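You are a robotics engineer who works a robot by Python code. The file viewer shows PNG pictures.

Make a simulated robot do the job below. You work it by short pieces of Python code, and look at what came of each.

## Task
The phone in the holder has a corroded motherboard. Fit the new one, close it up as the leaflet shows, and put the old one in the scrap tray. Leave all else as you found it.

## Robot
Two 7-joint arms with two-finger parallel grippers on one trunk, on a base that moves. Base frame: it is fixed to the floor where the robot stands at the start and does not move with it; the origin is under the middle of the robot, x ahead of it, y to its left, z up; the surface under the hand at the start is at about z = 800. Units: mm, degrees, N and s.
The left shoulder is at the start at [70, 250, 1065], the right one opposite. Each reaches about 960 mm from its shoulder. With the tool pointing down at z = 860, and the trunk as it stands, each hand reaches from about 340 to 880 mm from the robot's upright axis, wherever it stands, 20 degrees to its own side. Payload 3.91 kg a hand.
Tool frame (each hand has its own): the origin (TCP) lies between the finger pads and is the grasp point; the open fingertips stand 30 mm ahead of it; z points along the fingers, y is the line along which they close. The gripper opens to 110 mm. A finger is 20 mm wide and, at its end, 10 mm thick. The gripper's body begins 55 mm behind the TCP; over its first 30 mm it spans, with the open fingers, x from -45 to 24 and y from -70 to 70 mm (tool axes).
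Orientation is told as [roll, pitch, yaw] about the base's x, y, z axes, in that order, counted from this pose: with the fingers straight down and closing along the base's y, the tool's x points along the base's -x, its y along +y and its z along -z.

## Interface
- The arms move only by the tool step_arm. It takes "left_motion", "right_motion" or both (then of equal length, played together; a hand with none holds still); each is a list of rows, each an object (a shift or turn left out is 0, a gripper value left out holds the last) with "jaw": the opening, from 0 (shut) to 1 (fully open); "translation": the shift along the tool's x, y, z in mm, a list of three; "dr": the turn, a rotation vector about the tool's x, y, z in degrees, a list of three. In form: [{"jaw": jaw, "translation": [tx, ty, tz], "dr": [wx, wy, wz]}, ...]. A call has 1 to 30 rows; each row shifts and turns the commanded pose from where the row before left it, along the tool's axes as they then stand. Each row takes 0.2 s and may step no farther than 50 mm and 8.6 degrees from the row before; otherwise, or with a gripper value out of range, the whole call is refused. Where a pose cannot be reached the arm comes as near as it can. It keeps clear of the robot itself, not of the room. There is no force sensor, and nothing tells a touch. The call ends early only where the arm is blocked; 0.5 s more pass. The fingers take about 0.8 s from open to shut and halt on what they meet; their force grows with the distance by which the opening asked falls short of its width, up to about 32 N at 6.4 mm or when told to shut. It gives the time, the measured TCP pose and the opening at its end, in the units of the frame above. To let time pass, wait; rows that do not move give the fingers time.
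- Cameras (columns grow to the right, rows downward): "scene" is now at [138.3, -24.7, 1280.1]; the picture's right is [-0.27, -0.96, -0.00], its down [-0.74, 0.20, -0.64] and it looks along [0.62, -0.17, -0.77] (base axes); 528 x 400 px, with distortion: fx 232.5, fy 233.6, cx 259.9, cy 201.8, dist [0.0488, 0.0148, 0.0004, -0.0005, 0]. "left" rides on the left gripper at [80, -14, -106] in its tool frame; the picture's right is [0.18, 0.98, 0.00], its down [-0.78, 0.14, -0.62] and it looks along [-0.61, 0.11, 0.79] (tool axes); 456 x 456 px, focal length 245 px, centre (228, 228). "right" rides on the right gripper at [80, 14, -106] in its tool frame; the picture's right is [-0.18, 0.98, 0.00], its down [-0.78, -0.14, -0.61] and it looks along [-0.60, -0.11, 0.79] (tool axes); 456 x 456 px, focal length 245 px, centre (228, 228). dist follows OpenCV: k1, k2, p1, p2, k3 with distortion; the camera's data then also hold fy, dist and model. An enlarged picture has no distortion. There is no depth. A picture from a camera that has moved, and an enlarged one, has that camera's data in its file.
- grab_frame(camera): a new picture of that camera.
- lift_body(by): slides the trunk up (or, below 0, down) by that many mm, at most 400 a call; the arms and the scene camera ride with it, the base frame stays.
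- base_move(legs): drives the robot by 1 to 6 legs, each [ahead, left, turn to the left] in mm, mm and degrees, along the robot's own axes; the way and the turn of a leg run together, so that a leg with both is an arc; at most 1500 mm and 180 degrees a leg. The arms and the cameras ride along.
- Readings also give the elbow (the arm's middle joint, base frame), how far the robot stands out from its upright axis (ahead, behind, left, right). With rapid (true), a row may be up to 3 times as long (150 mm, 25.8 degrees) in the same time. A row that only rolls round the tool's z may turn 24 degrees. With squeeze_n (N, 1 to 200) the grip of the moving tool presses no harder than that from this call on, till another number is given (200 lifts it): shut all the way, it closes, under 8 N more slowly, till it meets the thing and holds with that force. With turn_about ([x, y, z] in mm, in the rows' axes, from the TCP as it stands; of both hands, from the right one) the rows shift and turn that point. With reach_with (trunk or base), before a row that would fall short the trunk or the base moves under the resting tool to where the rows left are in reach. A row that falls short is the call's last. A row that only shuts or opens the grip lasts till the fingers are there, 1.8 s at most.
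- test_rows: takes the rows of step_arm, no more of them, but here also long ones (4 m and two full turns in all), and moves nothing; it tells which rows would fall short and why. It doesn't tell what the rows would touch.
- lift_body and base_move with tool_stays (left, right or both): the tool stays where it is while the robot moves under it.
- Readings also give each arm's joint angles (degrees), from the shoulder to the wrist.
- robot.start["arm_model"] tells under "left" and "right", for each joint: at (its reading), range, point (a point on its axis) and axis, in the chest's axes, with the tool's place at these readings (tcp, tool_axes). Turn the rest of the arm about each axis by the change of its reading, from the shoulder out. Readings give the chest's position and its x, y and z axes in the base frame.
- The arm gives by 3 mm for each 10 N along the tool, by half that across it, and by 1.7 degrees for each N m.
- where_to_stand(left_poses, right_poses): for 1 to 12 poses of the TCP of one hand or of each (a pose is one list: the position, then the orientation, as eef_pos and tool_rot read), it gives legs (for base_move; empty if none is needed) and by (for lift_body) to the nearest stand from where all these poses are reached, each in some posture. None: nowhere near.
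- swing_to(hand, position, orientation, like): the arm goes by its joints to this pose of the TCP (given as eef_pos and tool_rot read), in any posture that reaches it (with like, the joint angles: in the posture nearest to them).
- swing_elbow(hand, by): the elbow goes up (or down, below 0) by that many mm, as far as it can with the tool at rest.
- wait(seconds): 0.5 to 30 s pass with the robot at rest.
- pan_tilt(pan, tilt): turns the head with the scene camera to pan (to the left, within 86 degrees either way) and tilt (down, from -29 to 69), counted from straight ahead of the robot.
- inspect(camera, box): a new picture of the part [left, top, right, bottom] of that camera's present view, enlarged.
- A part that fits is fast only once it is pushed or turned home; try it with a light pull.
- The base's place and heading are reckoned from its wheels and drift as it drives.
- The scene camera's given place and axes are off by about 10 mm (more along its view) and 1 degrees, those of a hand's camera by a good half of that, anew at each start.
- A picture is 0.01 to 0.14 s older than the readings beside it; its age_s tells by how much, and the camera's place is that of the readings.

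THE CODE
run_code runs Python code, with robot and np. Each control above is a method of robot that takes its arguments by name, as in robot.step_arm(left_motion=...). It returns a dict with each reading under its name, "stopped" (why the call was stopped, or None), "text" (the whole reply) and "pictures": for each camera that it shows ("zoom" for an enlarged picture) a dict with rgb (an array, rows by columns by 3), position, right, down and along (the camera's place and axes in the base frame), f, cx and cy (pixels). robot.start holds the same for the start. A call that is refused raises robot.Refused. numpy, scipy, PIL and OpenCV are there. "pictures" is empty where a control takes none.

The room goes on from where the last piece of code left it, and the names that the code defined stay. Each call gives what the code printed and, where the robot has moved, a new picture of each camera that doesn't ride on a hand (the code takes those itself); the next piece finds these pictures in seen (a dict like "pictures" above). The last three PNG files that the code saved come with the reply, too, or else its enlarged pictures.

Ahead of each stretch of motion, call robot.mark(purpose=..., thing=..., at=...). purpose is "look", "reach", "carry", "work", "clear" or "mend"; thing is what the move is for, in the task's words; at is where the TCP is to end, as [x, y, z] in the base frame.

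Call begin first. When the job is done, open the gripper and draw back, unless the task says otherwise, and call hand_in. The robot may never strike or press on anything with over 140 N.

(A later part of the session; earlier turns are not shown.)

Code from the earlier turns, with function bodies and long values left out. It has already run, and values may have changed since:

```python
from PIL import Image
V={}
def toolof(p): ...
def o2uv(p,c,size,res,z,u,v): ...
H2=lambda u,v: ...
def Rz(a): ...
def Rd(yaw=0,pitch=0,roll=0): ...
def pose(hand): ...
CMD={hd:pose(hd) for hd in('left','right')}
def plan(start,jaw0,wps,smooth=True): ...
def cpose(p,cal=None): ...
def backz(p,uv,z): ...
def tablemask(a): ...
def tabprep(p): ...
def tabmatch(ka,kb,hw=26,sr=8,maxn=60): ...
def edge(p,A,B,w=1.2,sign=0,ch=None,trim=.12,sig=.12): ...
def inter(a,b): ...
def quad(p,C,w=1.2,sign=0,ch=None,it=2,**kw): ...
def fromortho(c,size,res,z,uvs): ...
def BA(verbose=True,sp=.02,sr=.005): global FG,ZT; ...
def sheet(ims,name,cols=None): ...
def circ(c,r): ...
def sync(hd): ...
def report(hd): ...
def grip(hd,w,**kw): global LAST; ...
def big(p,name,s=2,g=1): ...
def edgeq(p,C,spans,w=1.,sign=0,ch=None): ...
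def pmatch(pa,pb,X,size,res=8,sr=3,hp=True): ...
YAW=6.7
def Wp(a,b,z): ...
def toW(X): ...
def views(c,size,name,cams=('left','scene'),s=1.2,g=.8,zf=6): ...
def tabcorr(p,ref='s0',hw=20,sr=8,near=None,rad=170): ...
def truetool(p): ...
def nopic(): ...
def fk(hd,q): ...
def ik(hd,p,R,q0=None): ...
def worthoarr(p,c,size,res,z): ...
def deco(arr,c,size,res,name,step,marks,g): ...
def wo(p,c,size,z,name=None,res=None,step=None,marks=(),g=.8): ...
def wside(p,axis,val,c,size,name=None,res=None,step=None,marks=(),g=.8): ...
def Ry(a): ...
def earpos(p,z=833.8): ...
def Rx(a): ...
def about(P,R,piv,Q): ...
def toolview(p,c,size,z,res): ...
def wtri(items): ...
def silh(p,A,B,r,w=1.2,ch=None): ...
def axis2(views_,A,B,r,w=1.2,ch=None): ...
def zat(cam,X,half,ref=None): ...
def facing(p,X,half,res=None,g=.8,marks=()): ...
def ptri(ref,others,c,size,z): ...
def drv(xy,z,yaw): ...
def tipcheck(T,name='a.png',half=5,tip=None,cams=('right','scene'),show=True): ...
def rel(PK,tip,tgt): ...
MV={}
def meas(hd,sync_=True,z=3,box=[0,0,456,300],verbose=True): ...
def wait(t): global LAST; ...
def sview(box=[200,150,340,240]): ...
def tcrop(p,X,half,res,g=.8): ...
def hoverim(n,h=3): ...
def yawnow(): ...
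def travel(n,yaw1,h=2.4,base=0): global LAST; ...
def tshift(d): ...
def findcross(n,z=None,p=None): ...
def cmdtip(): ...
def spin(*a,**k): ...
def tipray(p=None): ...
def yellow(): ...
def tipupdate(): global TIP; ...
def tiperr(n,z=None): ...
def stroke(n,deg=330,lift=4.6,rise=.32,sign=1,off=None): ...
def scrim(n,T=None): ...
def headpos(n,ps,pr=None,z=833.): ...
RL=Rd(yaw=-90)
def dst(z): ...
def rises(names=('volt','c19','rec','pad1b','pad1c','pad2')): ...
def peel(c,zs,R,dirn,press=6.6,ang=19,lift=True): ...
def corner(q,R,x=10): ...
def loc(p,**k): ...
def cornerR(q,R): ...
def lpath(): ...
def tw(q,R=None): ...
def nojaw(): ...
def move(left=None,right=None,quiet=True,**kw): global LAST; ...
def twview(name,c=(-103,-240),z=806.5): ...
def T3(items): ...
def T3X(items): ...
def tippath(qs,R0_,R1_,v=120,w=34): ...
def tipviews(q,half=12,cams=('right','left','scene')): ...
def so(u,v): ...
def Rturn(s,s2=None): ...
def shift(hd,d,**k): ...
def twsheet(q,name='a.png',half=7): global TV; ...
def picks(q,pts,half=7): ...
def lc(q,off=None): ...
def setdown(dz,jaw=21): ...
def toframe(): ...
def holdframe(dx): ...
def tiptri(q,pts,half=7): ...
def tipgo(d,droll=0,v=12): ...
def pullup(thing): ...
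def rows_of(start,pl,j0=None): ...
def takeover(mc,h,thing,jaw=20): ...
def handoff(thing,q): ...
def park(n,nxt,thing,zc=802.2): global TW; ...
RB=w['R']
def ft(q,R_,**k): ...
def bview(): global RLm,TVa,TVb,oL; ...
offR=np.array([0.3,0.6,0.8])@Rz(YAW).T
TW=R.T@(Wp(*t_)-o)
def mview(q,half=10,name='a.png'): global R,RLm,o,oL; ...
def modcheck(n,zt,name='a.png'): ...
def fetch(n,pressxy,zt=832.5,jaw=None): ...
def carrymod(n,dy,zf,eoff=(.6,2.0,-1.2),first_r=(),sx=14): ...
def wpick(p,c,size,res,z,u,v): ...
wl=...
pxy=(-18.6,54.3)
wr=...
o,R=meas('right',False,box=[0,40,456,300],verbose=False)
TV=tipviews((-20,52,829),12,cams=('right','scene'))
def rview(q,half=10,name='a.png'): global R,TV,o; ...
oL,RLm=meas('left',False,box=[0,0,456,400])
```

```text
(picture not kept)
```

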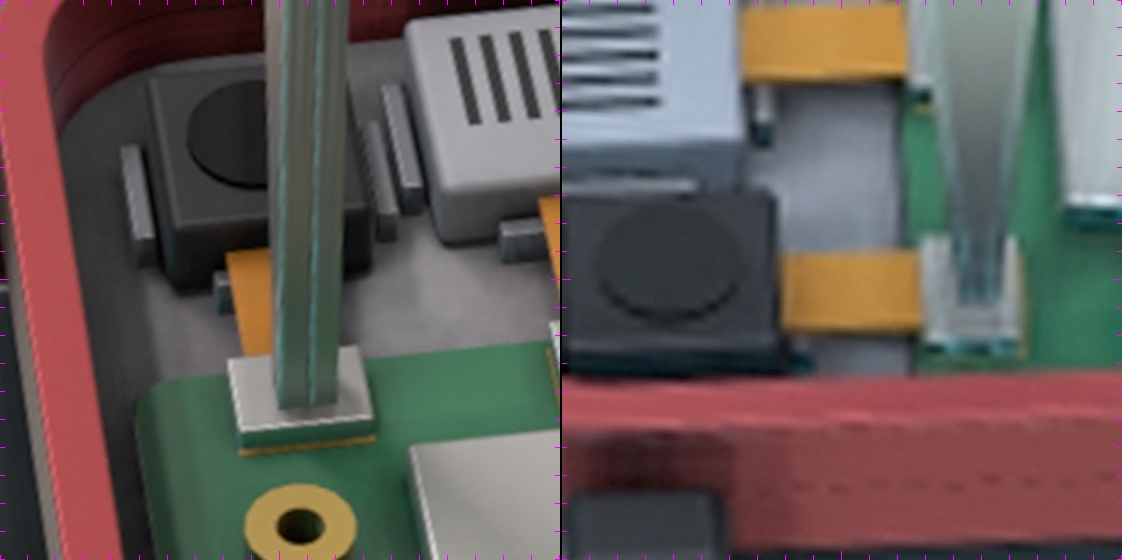

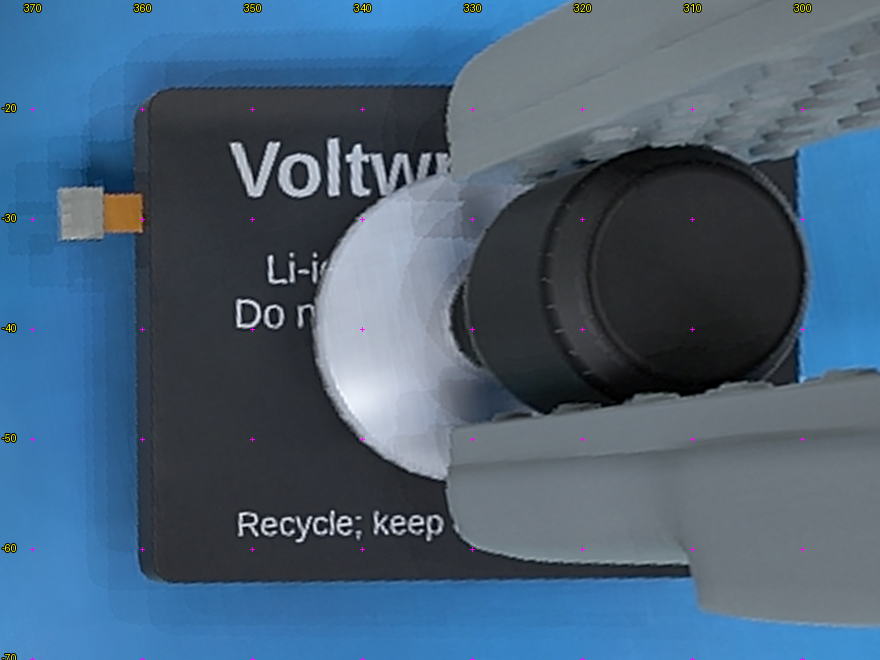

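```python
g=np.array([-2.65,-6.4,879.0])+[0,2.4,-.3]
wl=[shift('left',(0,0,14),v=40),dict(p=Wp(-34,290,897),v=130),dict(p=Wp(g[0]-3,g[1]+70,902),v=200),dict(p=Wp(g[0],g[1]+10,899),v=120),dict(p=Wp(g[0],g[1],892),v=60),dict(p=Wp(*g),v=22)]
wr=[shift('right',(0,0,14),v=40),dict(**tw((-2,-105,856),RB),v=130)]
robot.mark(purpose='carry',thing='battery',at=wl[-1]['p'].tolist())
move(left=wl,right=wr)
def lrview():
    global oL,RLm,o,R
    oL,RLm=meas('left',False,box=[0,0,456,400]);o,R=meas('right',False,box=[0,0,456,330],verbose=False);sview([200,140,340,240]);nopic()
lrview()
zt=toW(oL)[2]-44.0;print(zt)
sheet([wo(MV[c],(0,-3),(66,84),zt,res=9) for c in ('left','right')],'a.png')
sheet([wo(MV[c],(0,-3),(66,84),826.8,res=9) for c in ('left','right')],'b.png')
```

```text
meas left [ -3.01  -5.   879.3 ] err [-0.36 -1.    0.6 ] [-0.09 -0.25  0.17]
835.3013791909028
at 628 s; pictures: scene, z.png, a.png, b.png
```

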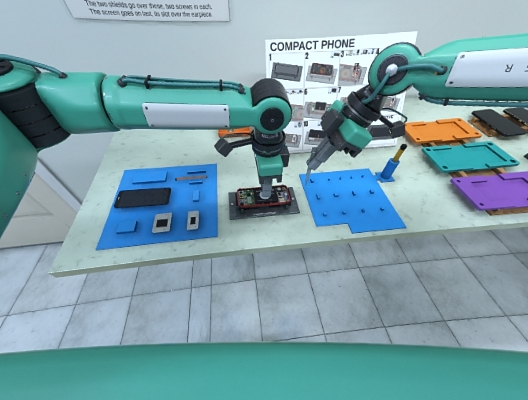

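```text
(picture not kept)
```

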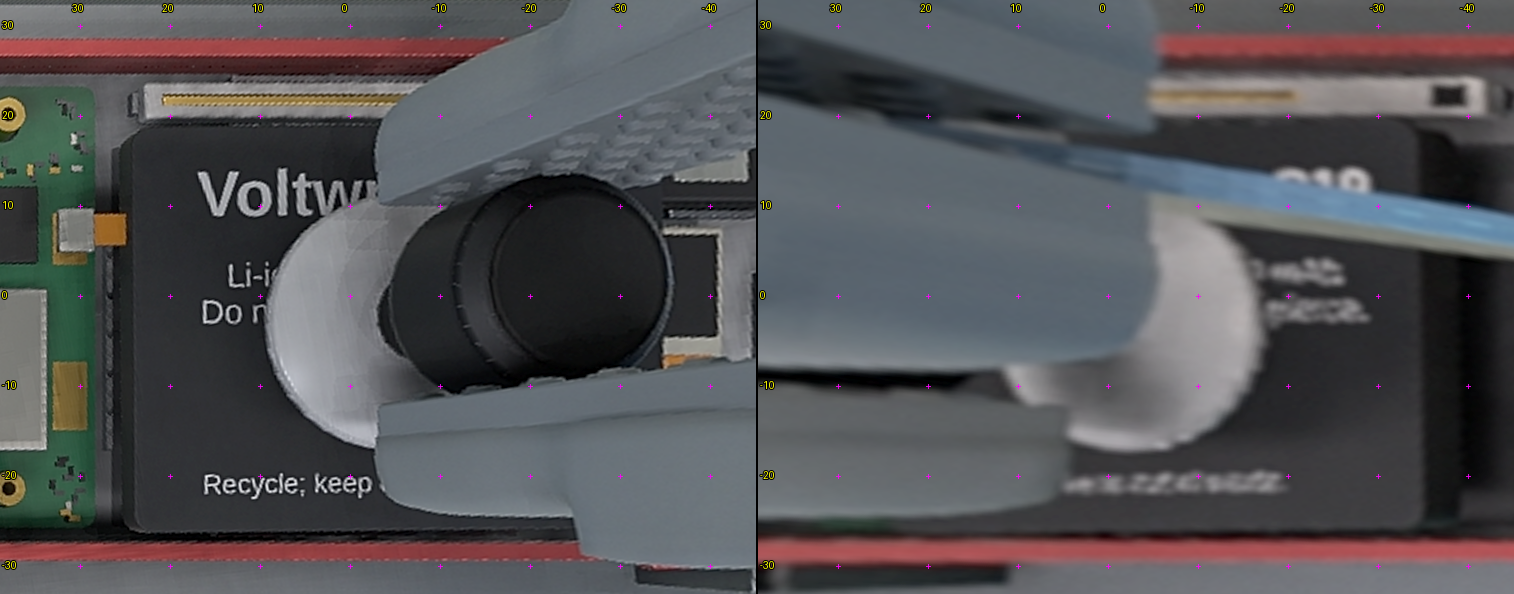

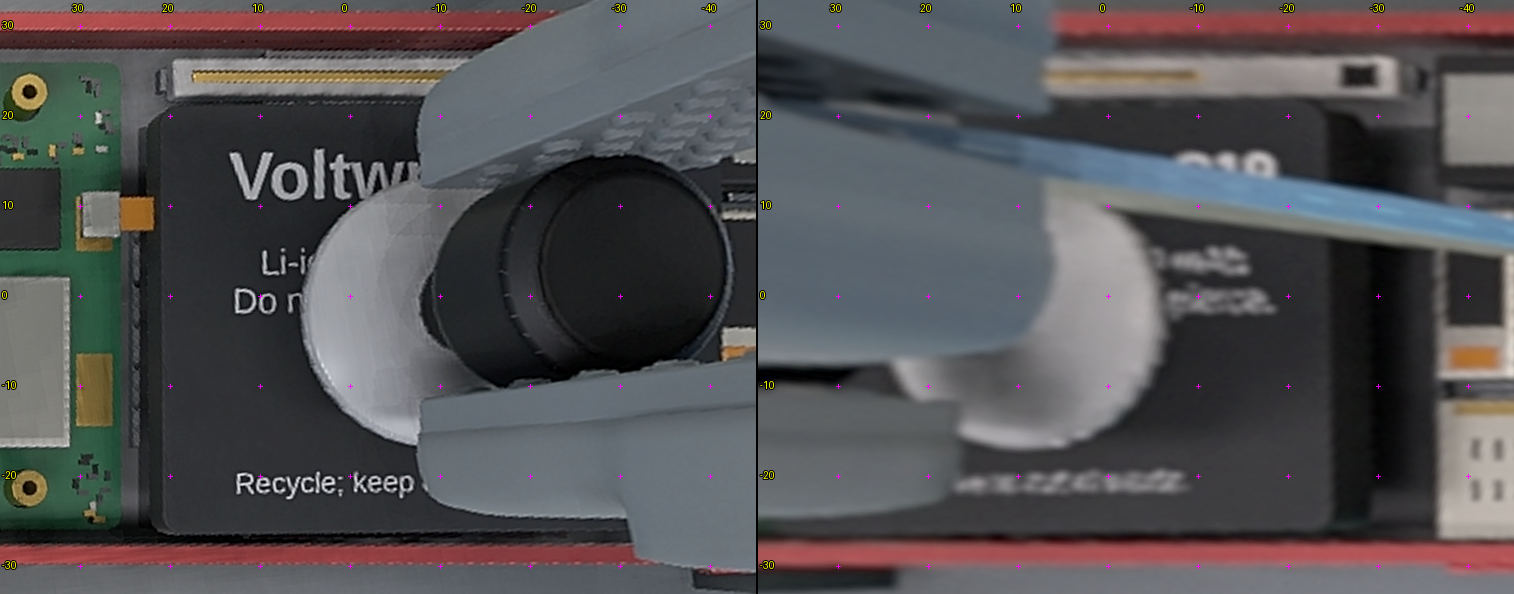

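```python
robot.mark(purpose='carry',thing='battery',at=shift('left',(.4,-1.5,-3.7))['p'].tolist())
move(left=[shift('left',(.4,-1.5,-2),v=12),shift('left',(.4,-1.5,-3.7),v=10)])
lrview()
zt=toW(oL)[2]-44.0;print(zt)
pl=zat('left',Wp(-3,23,829),28,MV['left']);pr=zat('right',Wp(-3,-36,829),28,MV['right']);nopic()
sheet([wo(pl,(-3,24),(52,16),zt,res=16),wo(V['l_batgrip'],(-3,24),(52,16),829.45,res=16),wo(pl,(-3,24),(52,16),826.8,res=16),wo(V['l_batgrip'],(-3,24),(52,16),826.8,res=16),wo(pr,(-3,-36),(52,16),zt,res=16),wo(pr,(-3,-36),(52,16),826.8,res=16)],'a.png')
sheet([wo(V['r_empty'],(0,-5),(66,80),826.8,res=12)],'b.png')
```

```text
meas left [ -2.27  -7.22 875.51] err [-0.02 -1.72  0.51] [-0.01 -0.25  0.18]
831.5081689388122
at 629 s; pictures: scene, z.png, a.png, b.png
```

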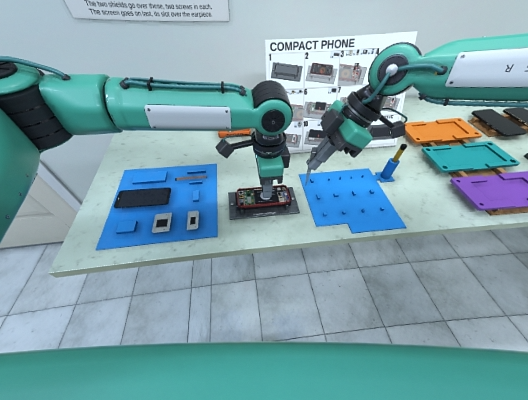

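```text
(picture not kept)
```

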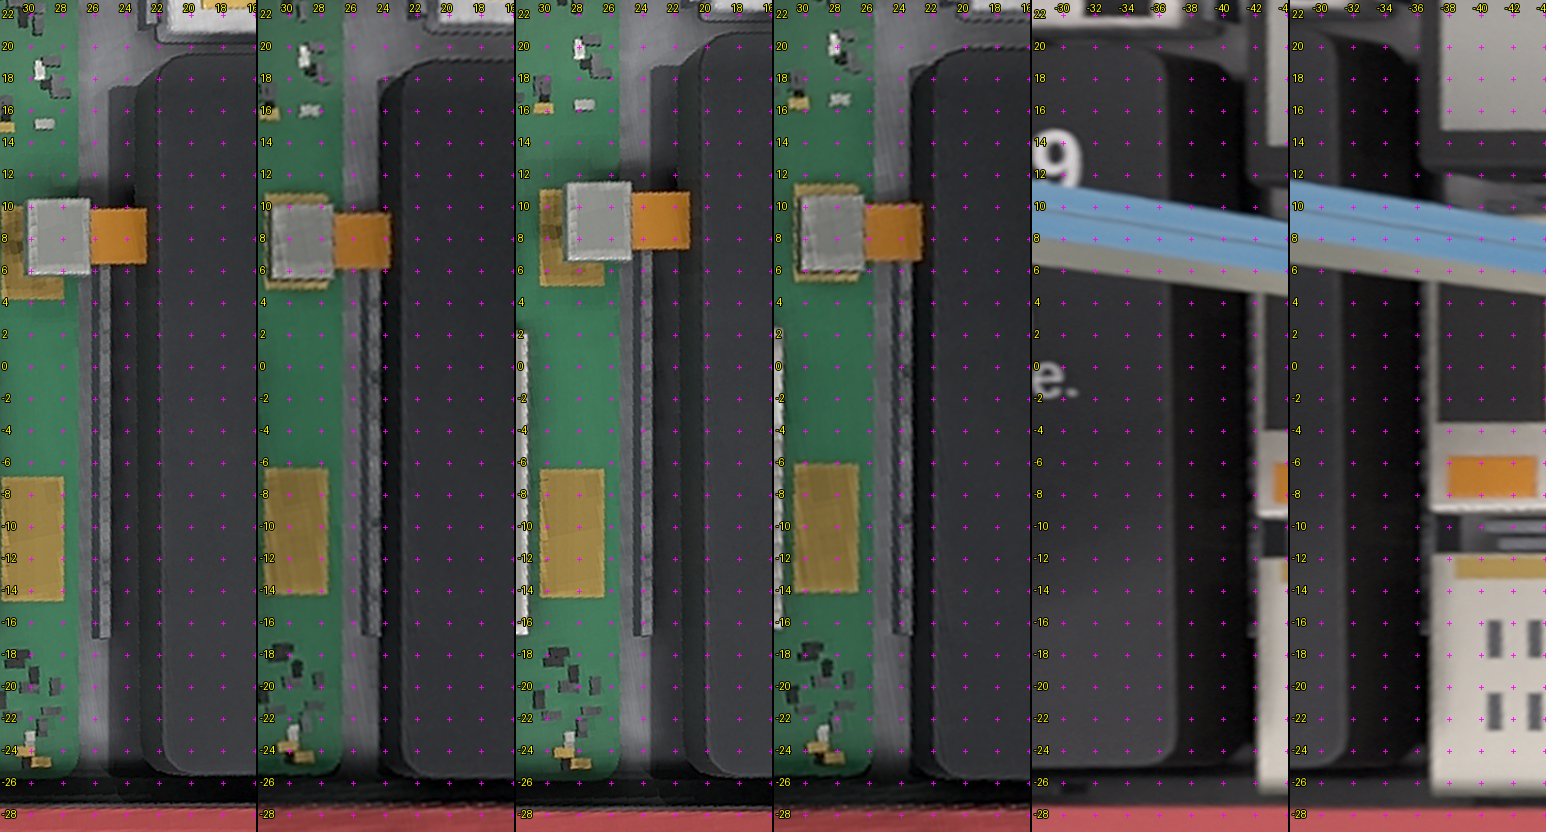

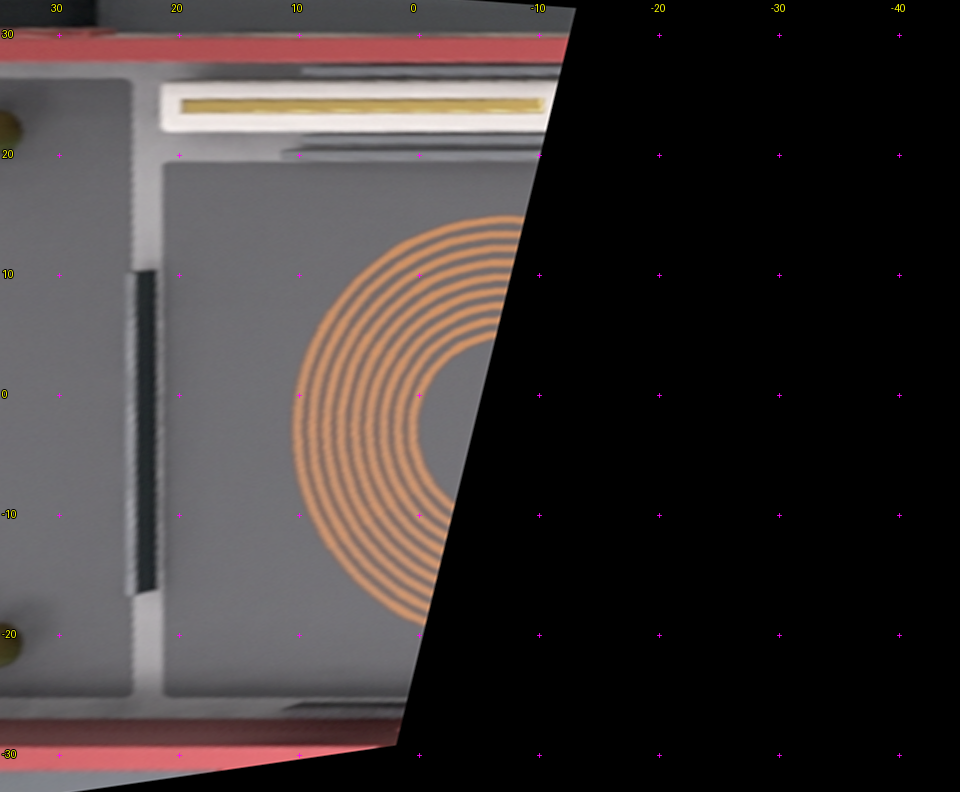

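```python
move(left=[shift('left',(-.15,.6,-.2),t=.2)])
def batview():
    global zt,pl
    oL,RLm=meas('left',False,box=[0,0,456,400]);zt=toW(oL)[2]-44.0;print(zt)
    pl=zat('left',Wp(-3,23,829),28,MV['left']);nopic()
    sheet([wo(pl,(-3,24),(52,16),zt,res=16),wo(V['l_batgrip'],(-3,24),(52,16),829.45,res=16),wo(pl,(-3,24),(52,16),826.8,res=16),wo(V['l_batgrip'],(-3,24),(52,16),826.8,res=16)],'a.png')
batview()
```

```text
meas left [ -2.4   -6.98 875.3 ] err [-0.   -2.08  0.5 ] [-0.03 -0.25  0.18]
831.2991385378118
at 629 s; pictures: scene, z.png, a.png
```

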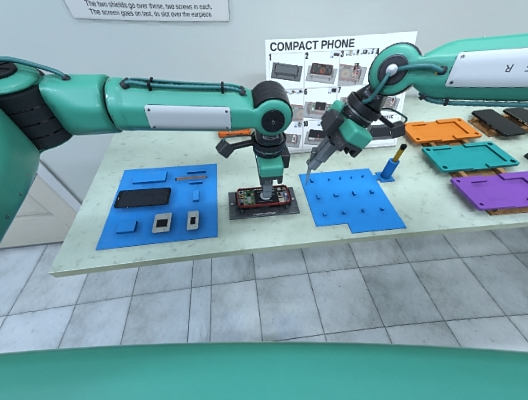

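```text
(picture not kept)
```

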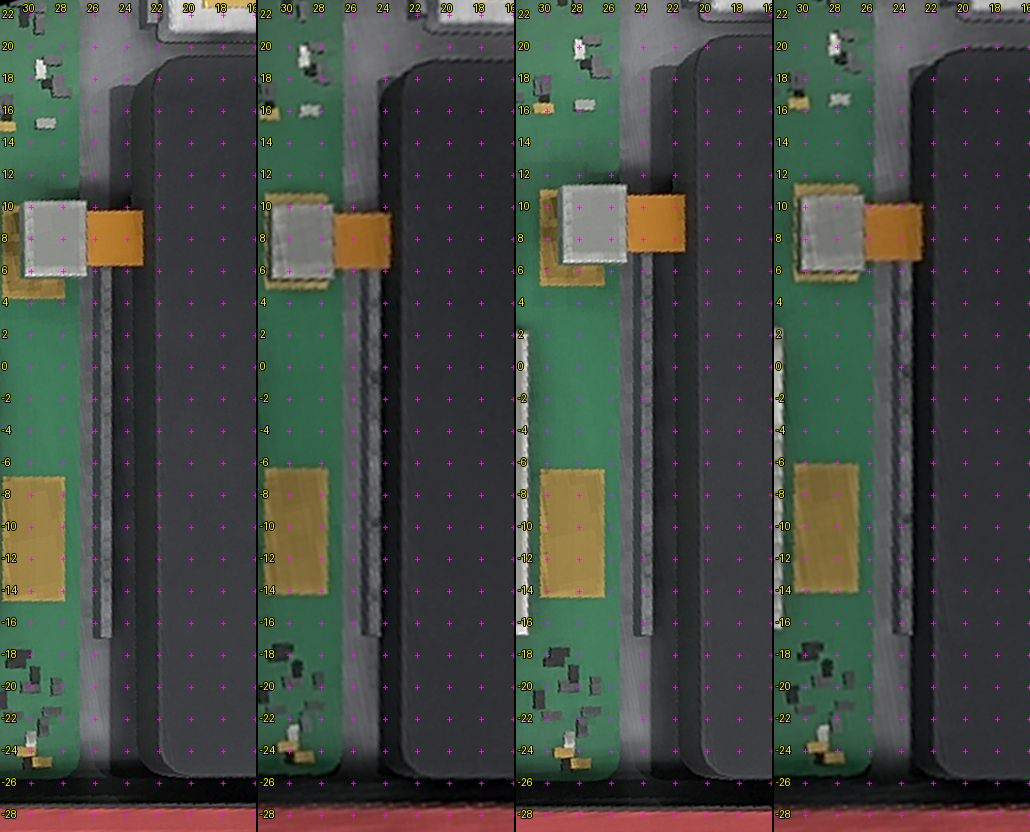

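```python
robot.mark(purpose='carry',thing='battery',at=shift('left',(-.15,.65,-1.7))['p'].tolist())
move(left=[shift('left',(-.15,.65,0),t=.2),shift('left',(-.15,.65,-1.7),t=.4)])
batview()
```

```text
meas left [ -2.42  -5.81 874.45] err [ 0.13 -1.56  1.35] [-0.04 -0.32  0.17]
830.449166825712
at 630 s; pictures: scene, z.png, a.png
```

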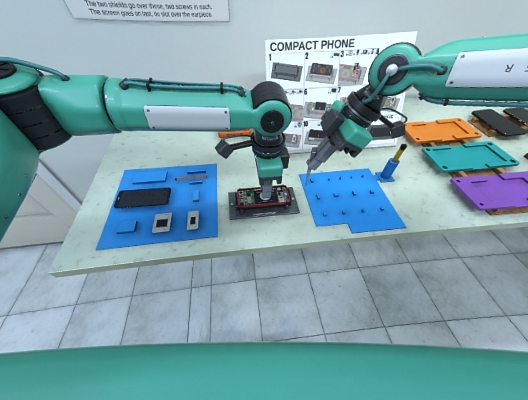

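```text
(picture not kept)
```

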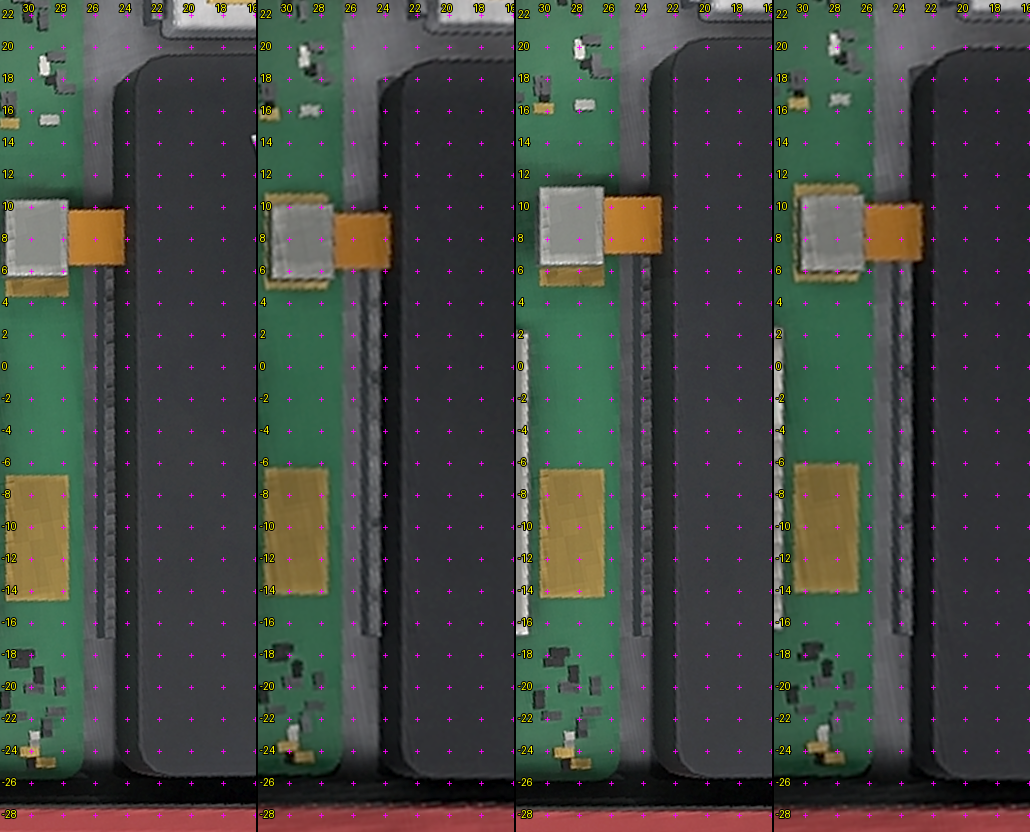

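```python
move(left=[shift('left',(-.45,-.6,.6),t=.2),shift('left',(-.45,-.6,-.6),t=.4)])
batview()
```

```text
meas left [ -2.51  -6.29 874.24] err [ 0.49 -1.44  1.74] [-0.04 -0.34  0.23]
830.2425760560211
at 631 s; pictures: scene, z.png, a.png
```

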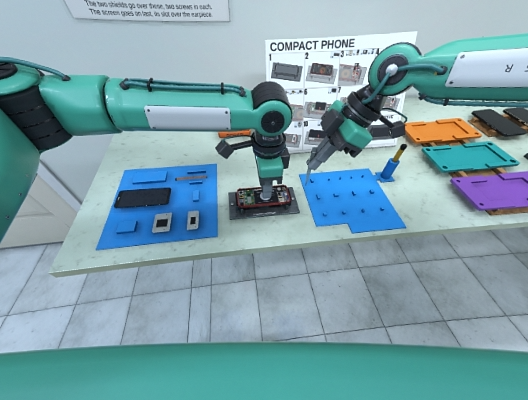

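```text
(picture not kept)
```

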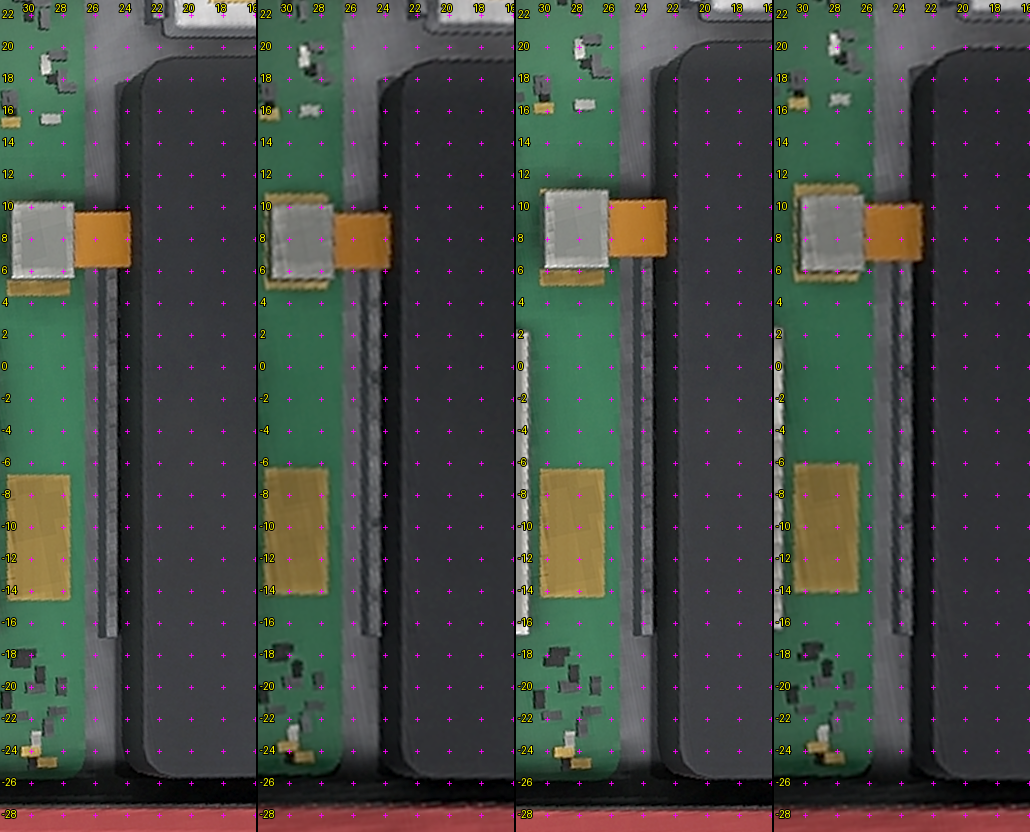

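```python
o,R=meas('right',False,box=[0,0,456,330],verbose=False);sview([200,140,340,240])
pr=zat('right',Wp(-3,-36,829),28,MV['right']);ps=zat('scene',Wp(-3,-6,829),38);ps['delta']=MV['scene']['delta'];nopic()
sheet([wo(pr,(-3,-36),(56,16),829.45,res=15),wo(V['r_bat'],(-3,-36),(56,16),829.45,res=15),wo(ps,(-3,-6),(56,72),829.45,res=15)],'a.png')
Image.open('a.png').crop((0,0,1,1))
ims=[wo(pr,(-3,-36),(56,16),829.45,res=15),wo(V['r_bat'],(-3,-36),(56,16),829.45,res=15),wo(ps,(-3,-6),(56,72),829.45,res=15)]
def hcat(ims,name):
    S=Image.new('RGB',(sum(i.width+2 for i in ims),max(i.height for i in ims)));x=0
    for i in ims: S.paste(i,(x,0));x+=i.width+2
    S.save(name)
hcat(ims,'a.png')
print(toW(cpose(pr)[0]),toW(cpose(V['r_bat'])[0]))
```

```text
[ -22.18 -238.71 1006.08] [  20.02 -131.04  956.02]
at 631 s; pictures: z.png, a.png
```

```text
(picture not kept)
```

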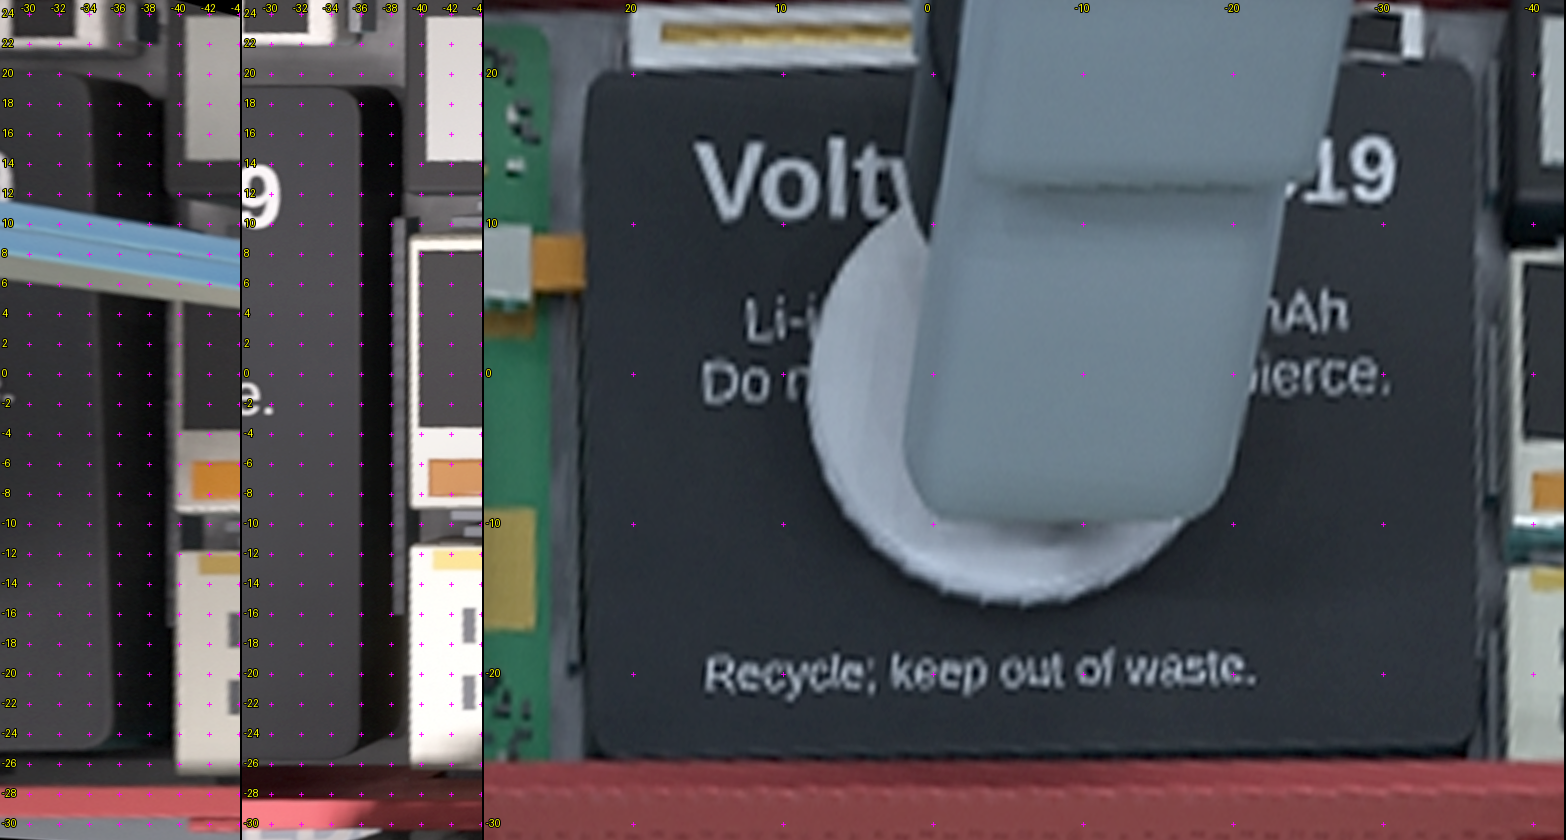

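```python
move(left=[shift('left',(-.55,0,.7),t=.2),shift('left',(-.55,0,-.3),t=.4)])
def batv2():
    global pr,ps
    oL,RLm=meas('left',False,box=[0,0,456,400]);o,R=meas('right',False,box=[0,0,456,330],verbose=False);sview([200,140,340,240])
    pr=zat('right',Wp(-3,-36,829),28,MV['right']);ps=zat('scene',Wp(-3,-6,829),38);ps['delta']=MV['scene']['delta'];pl=zat('left',Wp(-3,23,829),28,MV['left']);nopic()
    hcat([wo(pl,(-3,24),(56,16),829.45,res=15),wo(V['l_batgrip'],(-3,24),(56,16),829.45,res=15),wo(pr,(-3,-36),(56,16),829.45,res=15),wo(ps,(-3,-6),(56,72),829.45,res=15)],'a.png')
batv2()
```

```text
meas left [ -3.2   -6.29 873.23] err [ 0.35 -1.44  1.03] [-0.   -0.21  0.14]
at 632 s; pictures: scene, z.png, a.png
```

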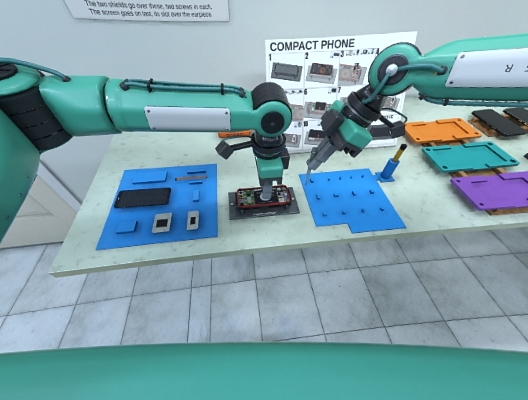

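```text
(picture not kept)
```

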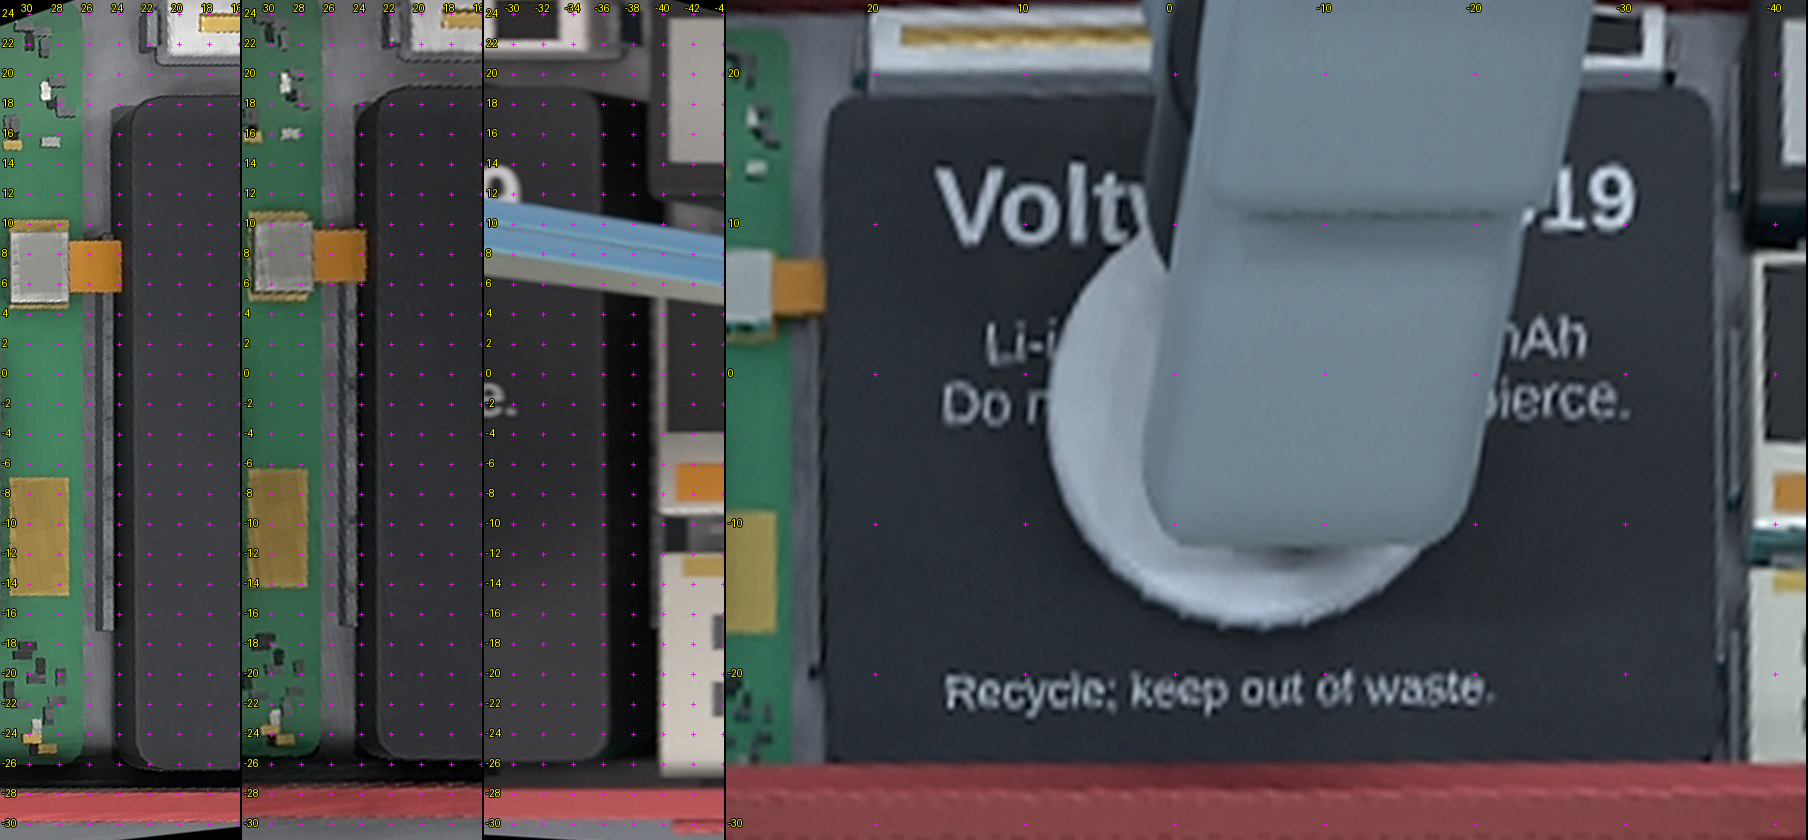

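```python
robot.mark(purpose='work',thing='battery',at=shift('left',(0,0,-7.3))['p'].tolist())
move(left=[shift('left',(.2,0,-7.3),v=12)])
batv2()
```

```text
meas left [ -3.3   -6.24 872.75] err [ 0.05 -1.39  7.85] [-0.13 -0.38  0.17]
at 633 s; pictures: scene, z.png, a.png
```

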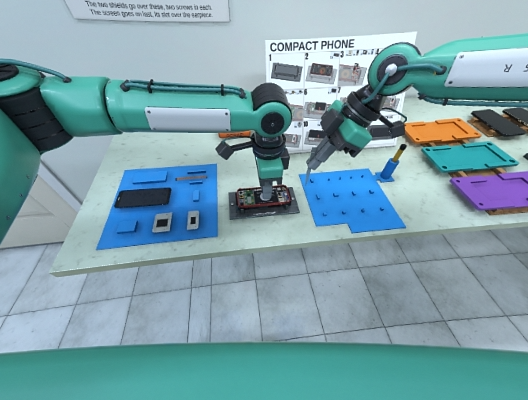

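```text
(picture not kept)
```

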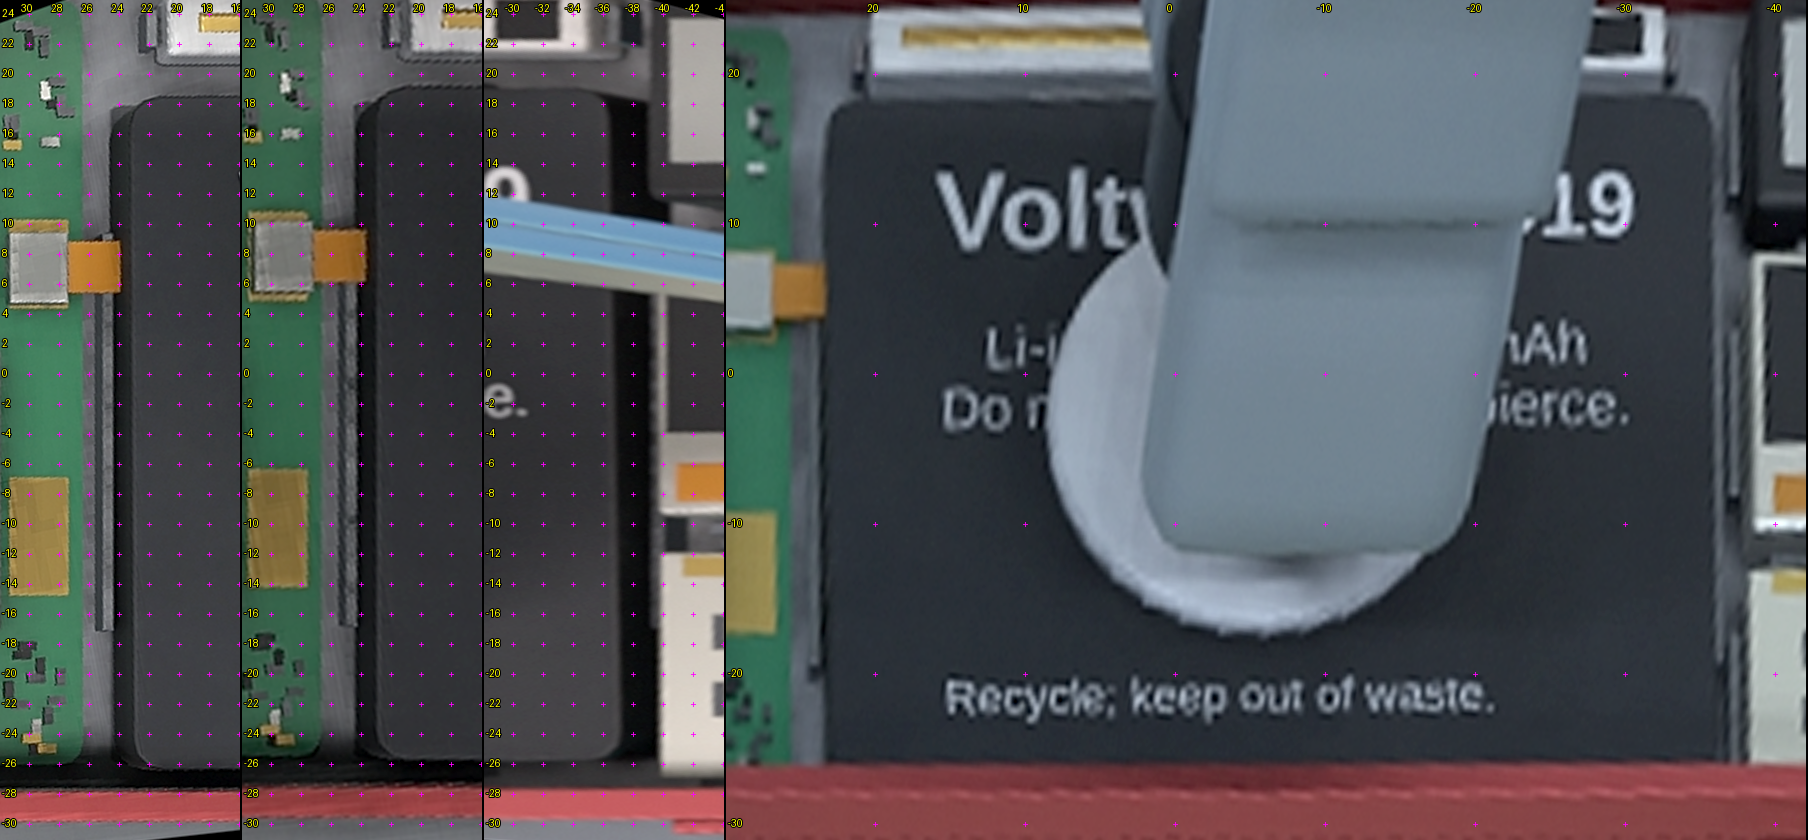

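```python
Pc,Rc=CMD['left']
def tipcup(Pc,Rc,a0,a1,u=(1,0),hb=43.9,n=4):
    piv=Pc+Rz(YAW)@np.array([13*u[0],13*u[1],-hb])
    Q=(lambda a:Ry(a*u[0])) if u[0] else (lambda a:Rx(-a*u[1]))
    move(left=[dict(**about(Pc,Rc,piv,Q(a)),w=12) for a in np.linspace(a0,a1,n+1)[1:]])
robot.mark(purpose='work',thing='suction cup: peel it off the battery',at=Pc.tolist())
tipcup(Pc,Rc,0,15)
batv2()
hcat([facing(zat('right',Wp(-3,-6,835),30,MV['right']),Wp(-3,-6,835),28,res=12)[0]],'b.png')
```

```text
meas left [  8.41  -6.8  874.6 ] err [-0.05 -1.95  7.83] [ 0.15 -0.31 -0.01]
at 635 s; pictures: scene, z.png, a.png, b.png
```

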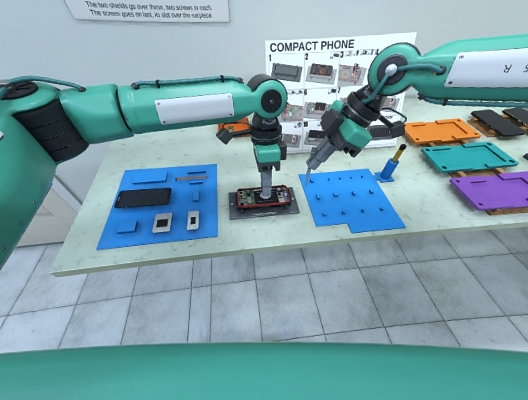

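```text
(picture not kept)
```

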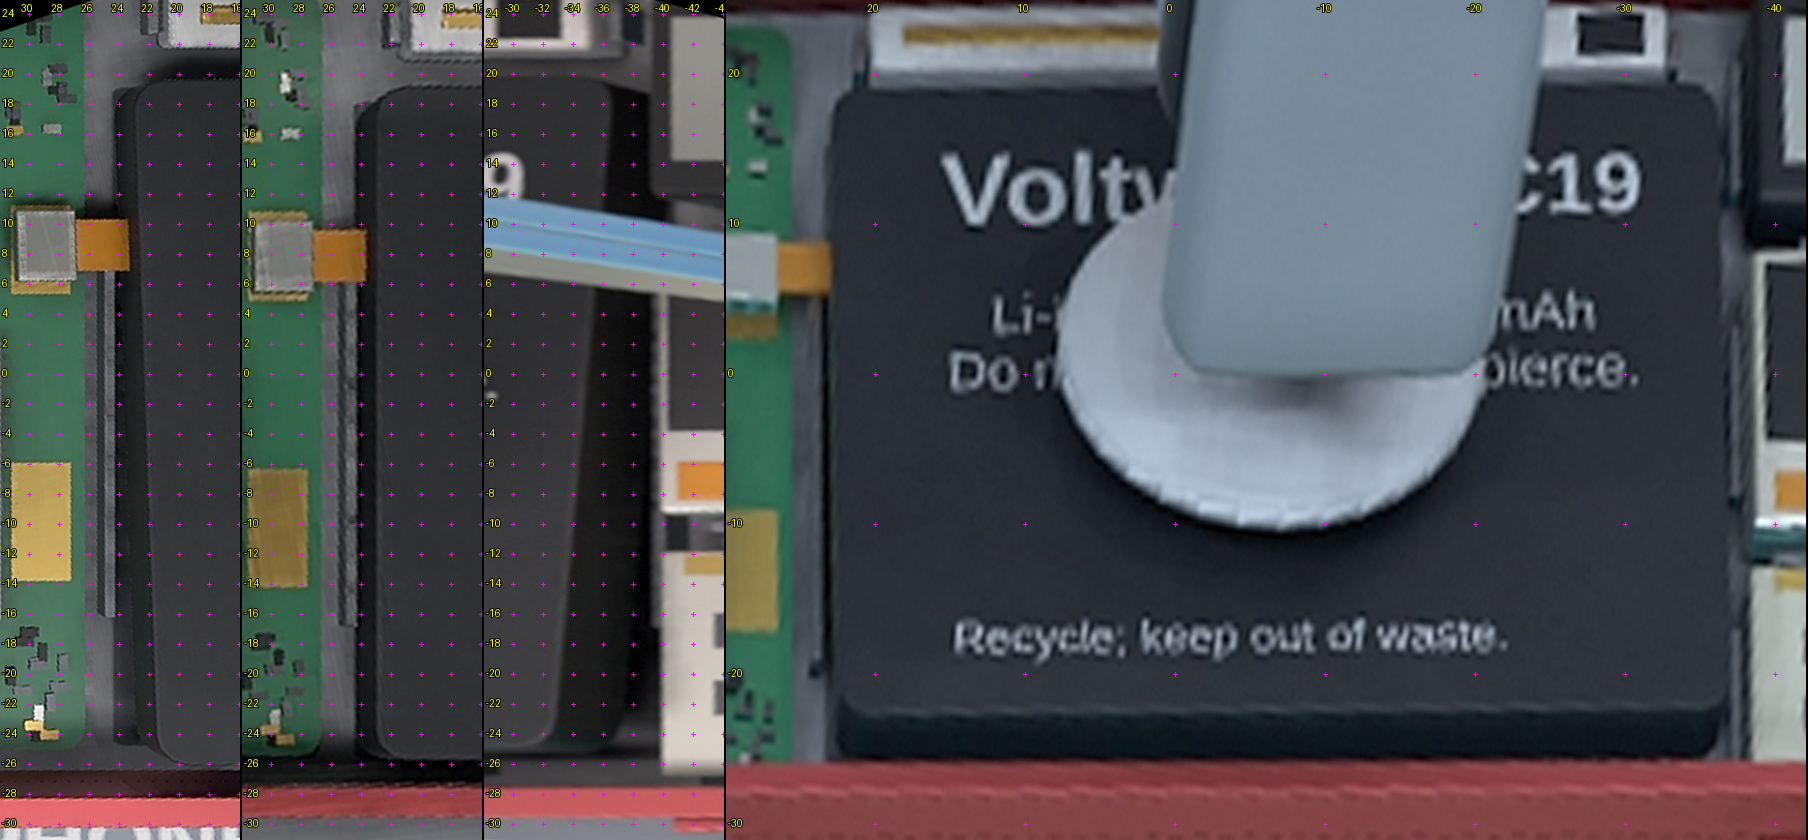

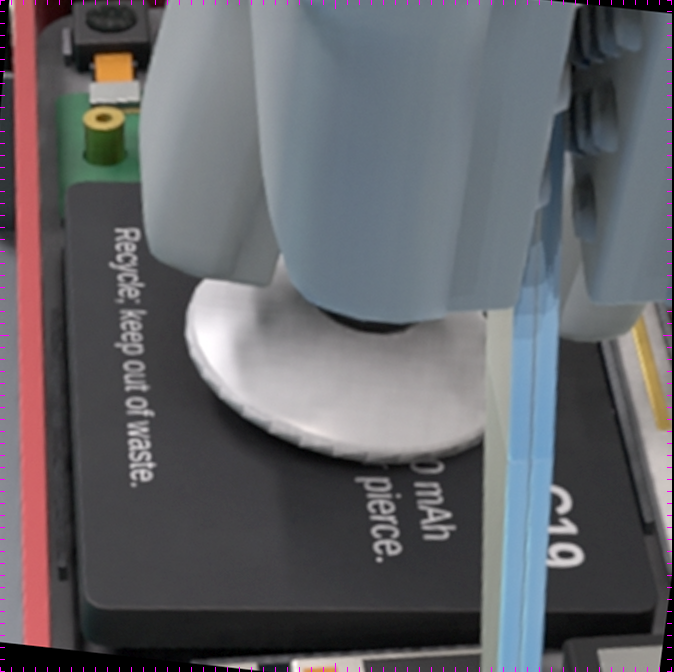

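```python
move(left=[shift('left',(0,0,-2.6),v=8)])
batv2()
hcat([facing(zat('right',Wp(-3,-6,835),30,MV['right']),Wp(-3,-6,835),28,res=12)[0]],'b.png')
```

```text
meas left [  8.21  -6.93 874.34] err [-0.25 -2.08 10.17] [ 0.14 -0.54  0.01]
at 635 s; pictures: scene, z.png, a.png, b.png
```

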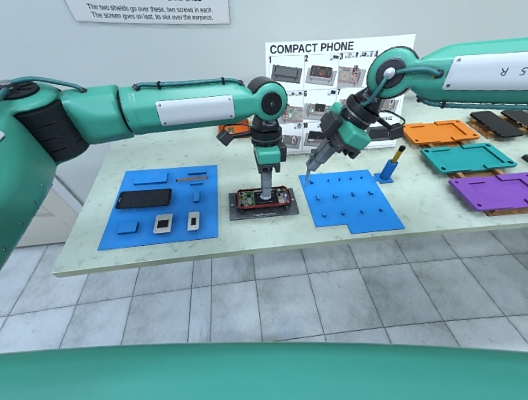

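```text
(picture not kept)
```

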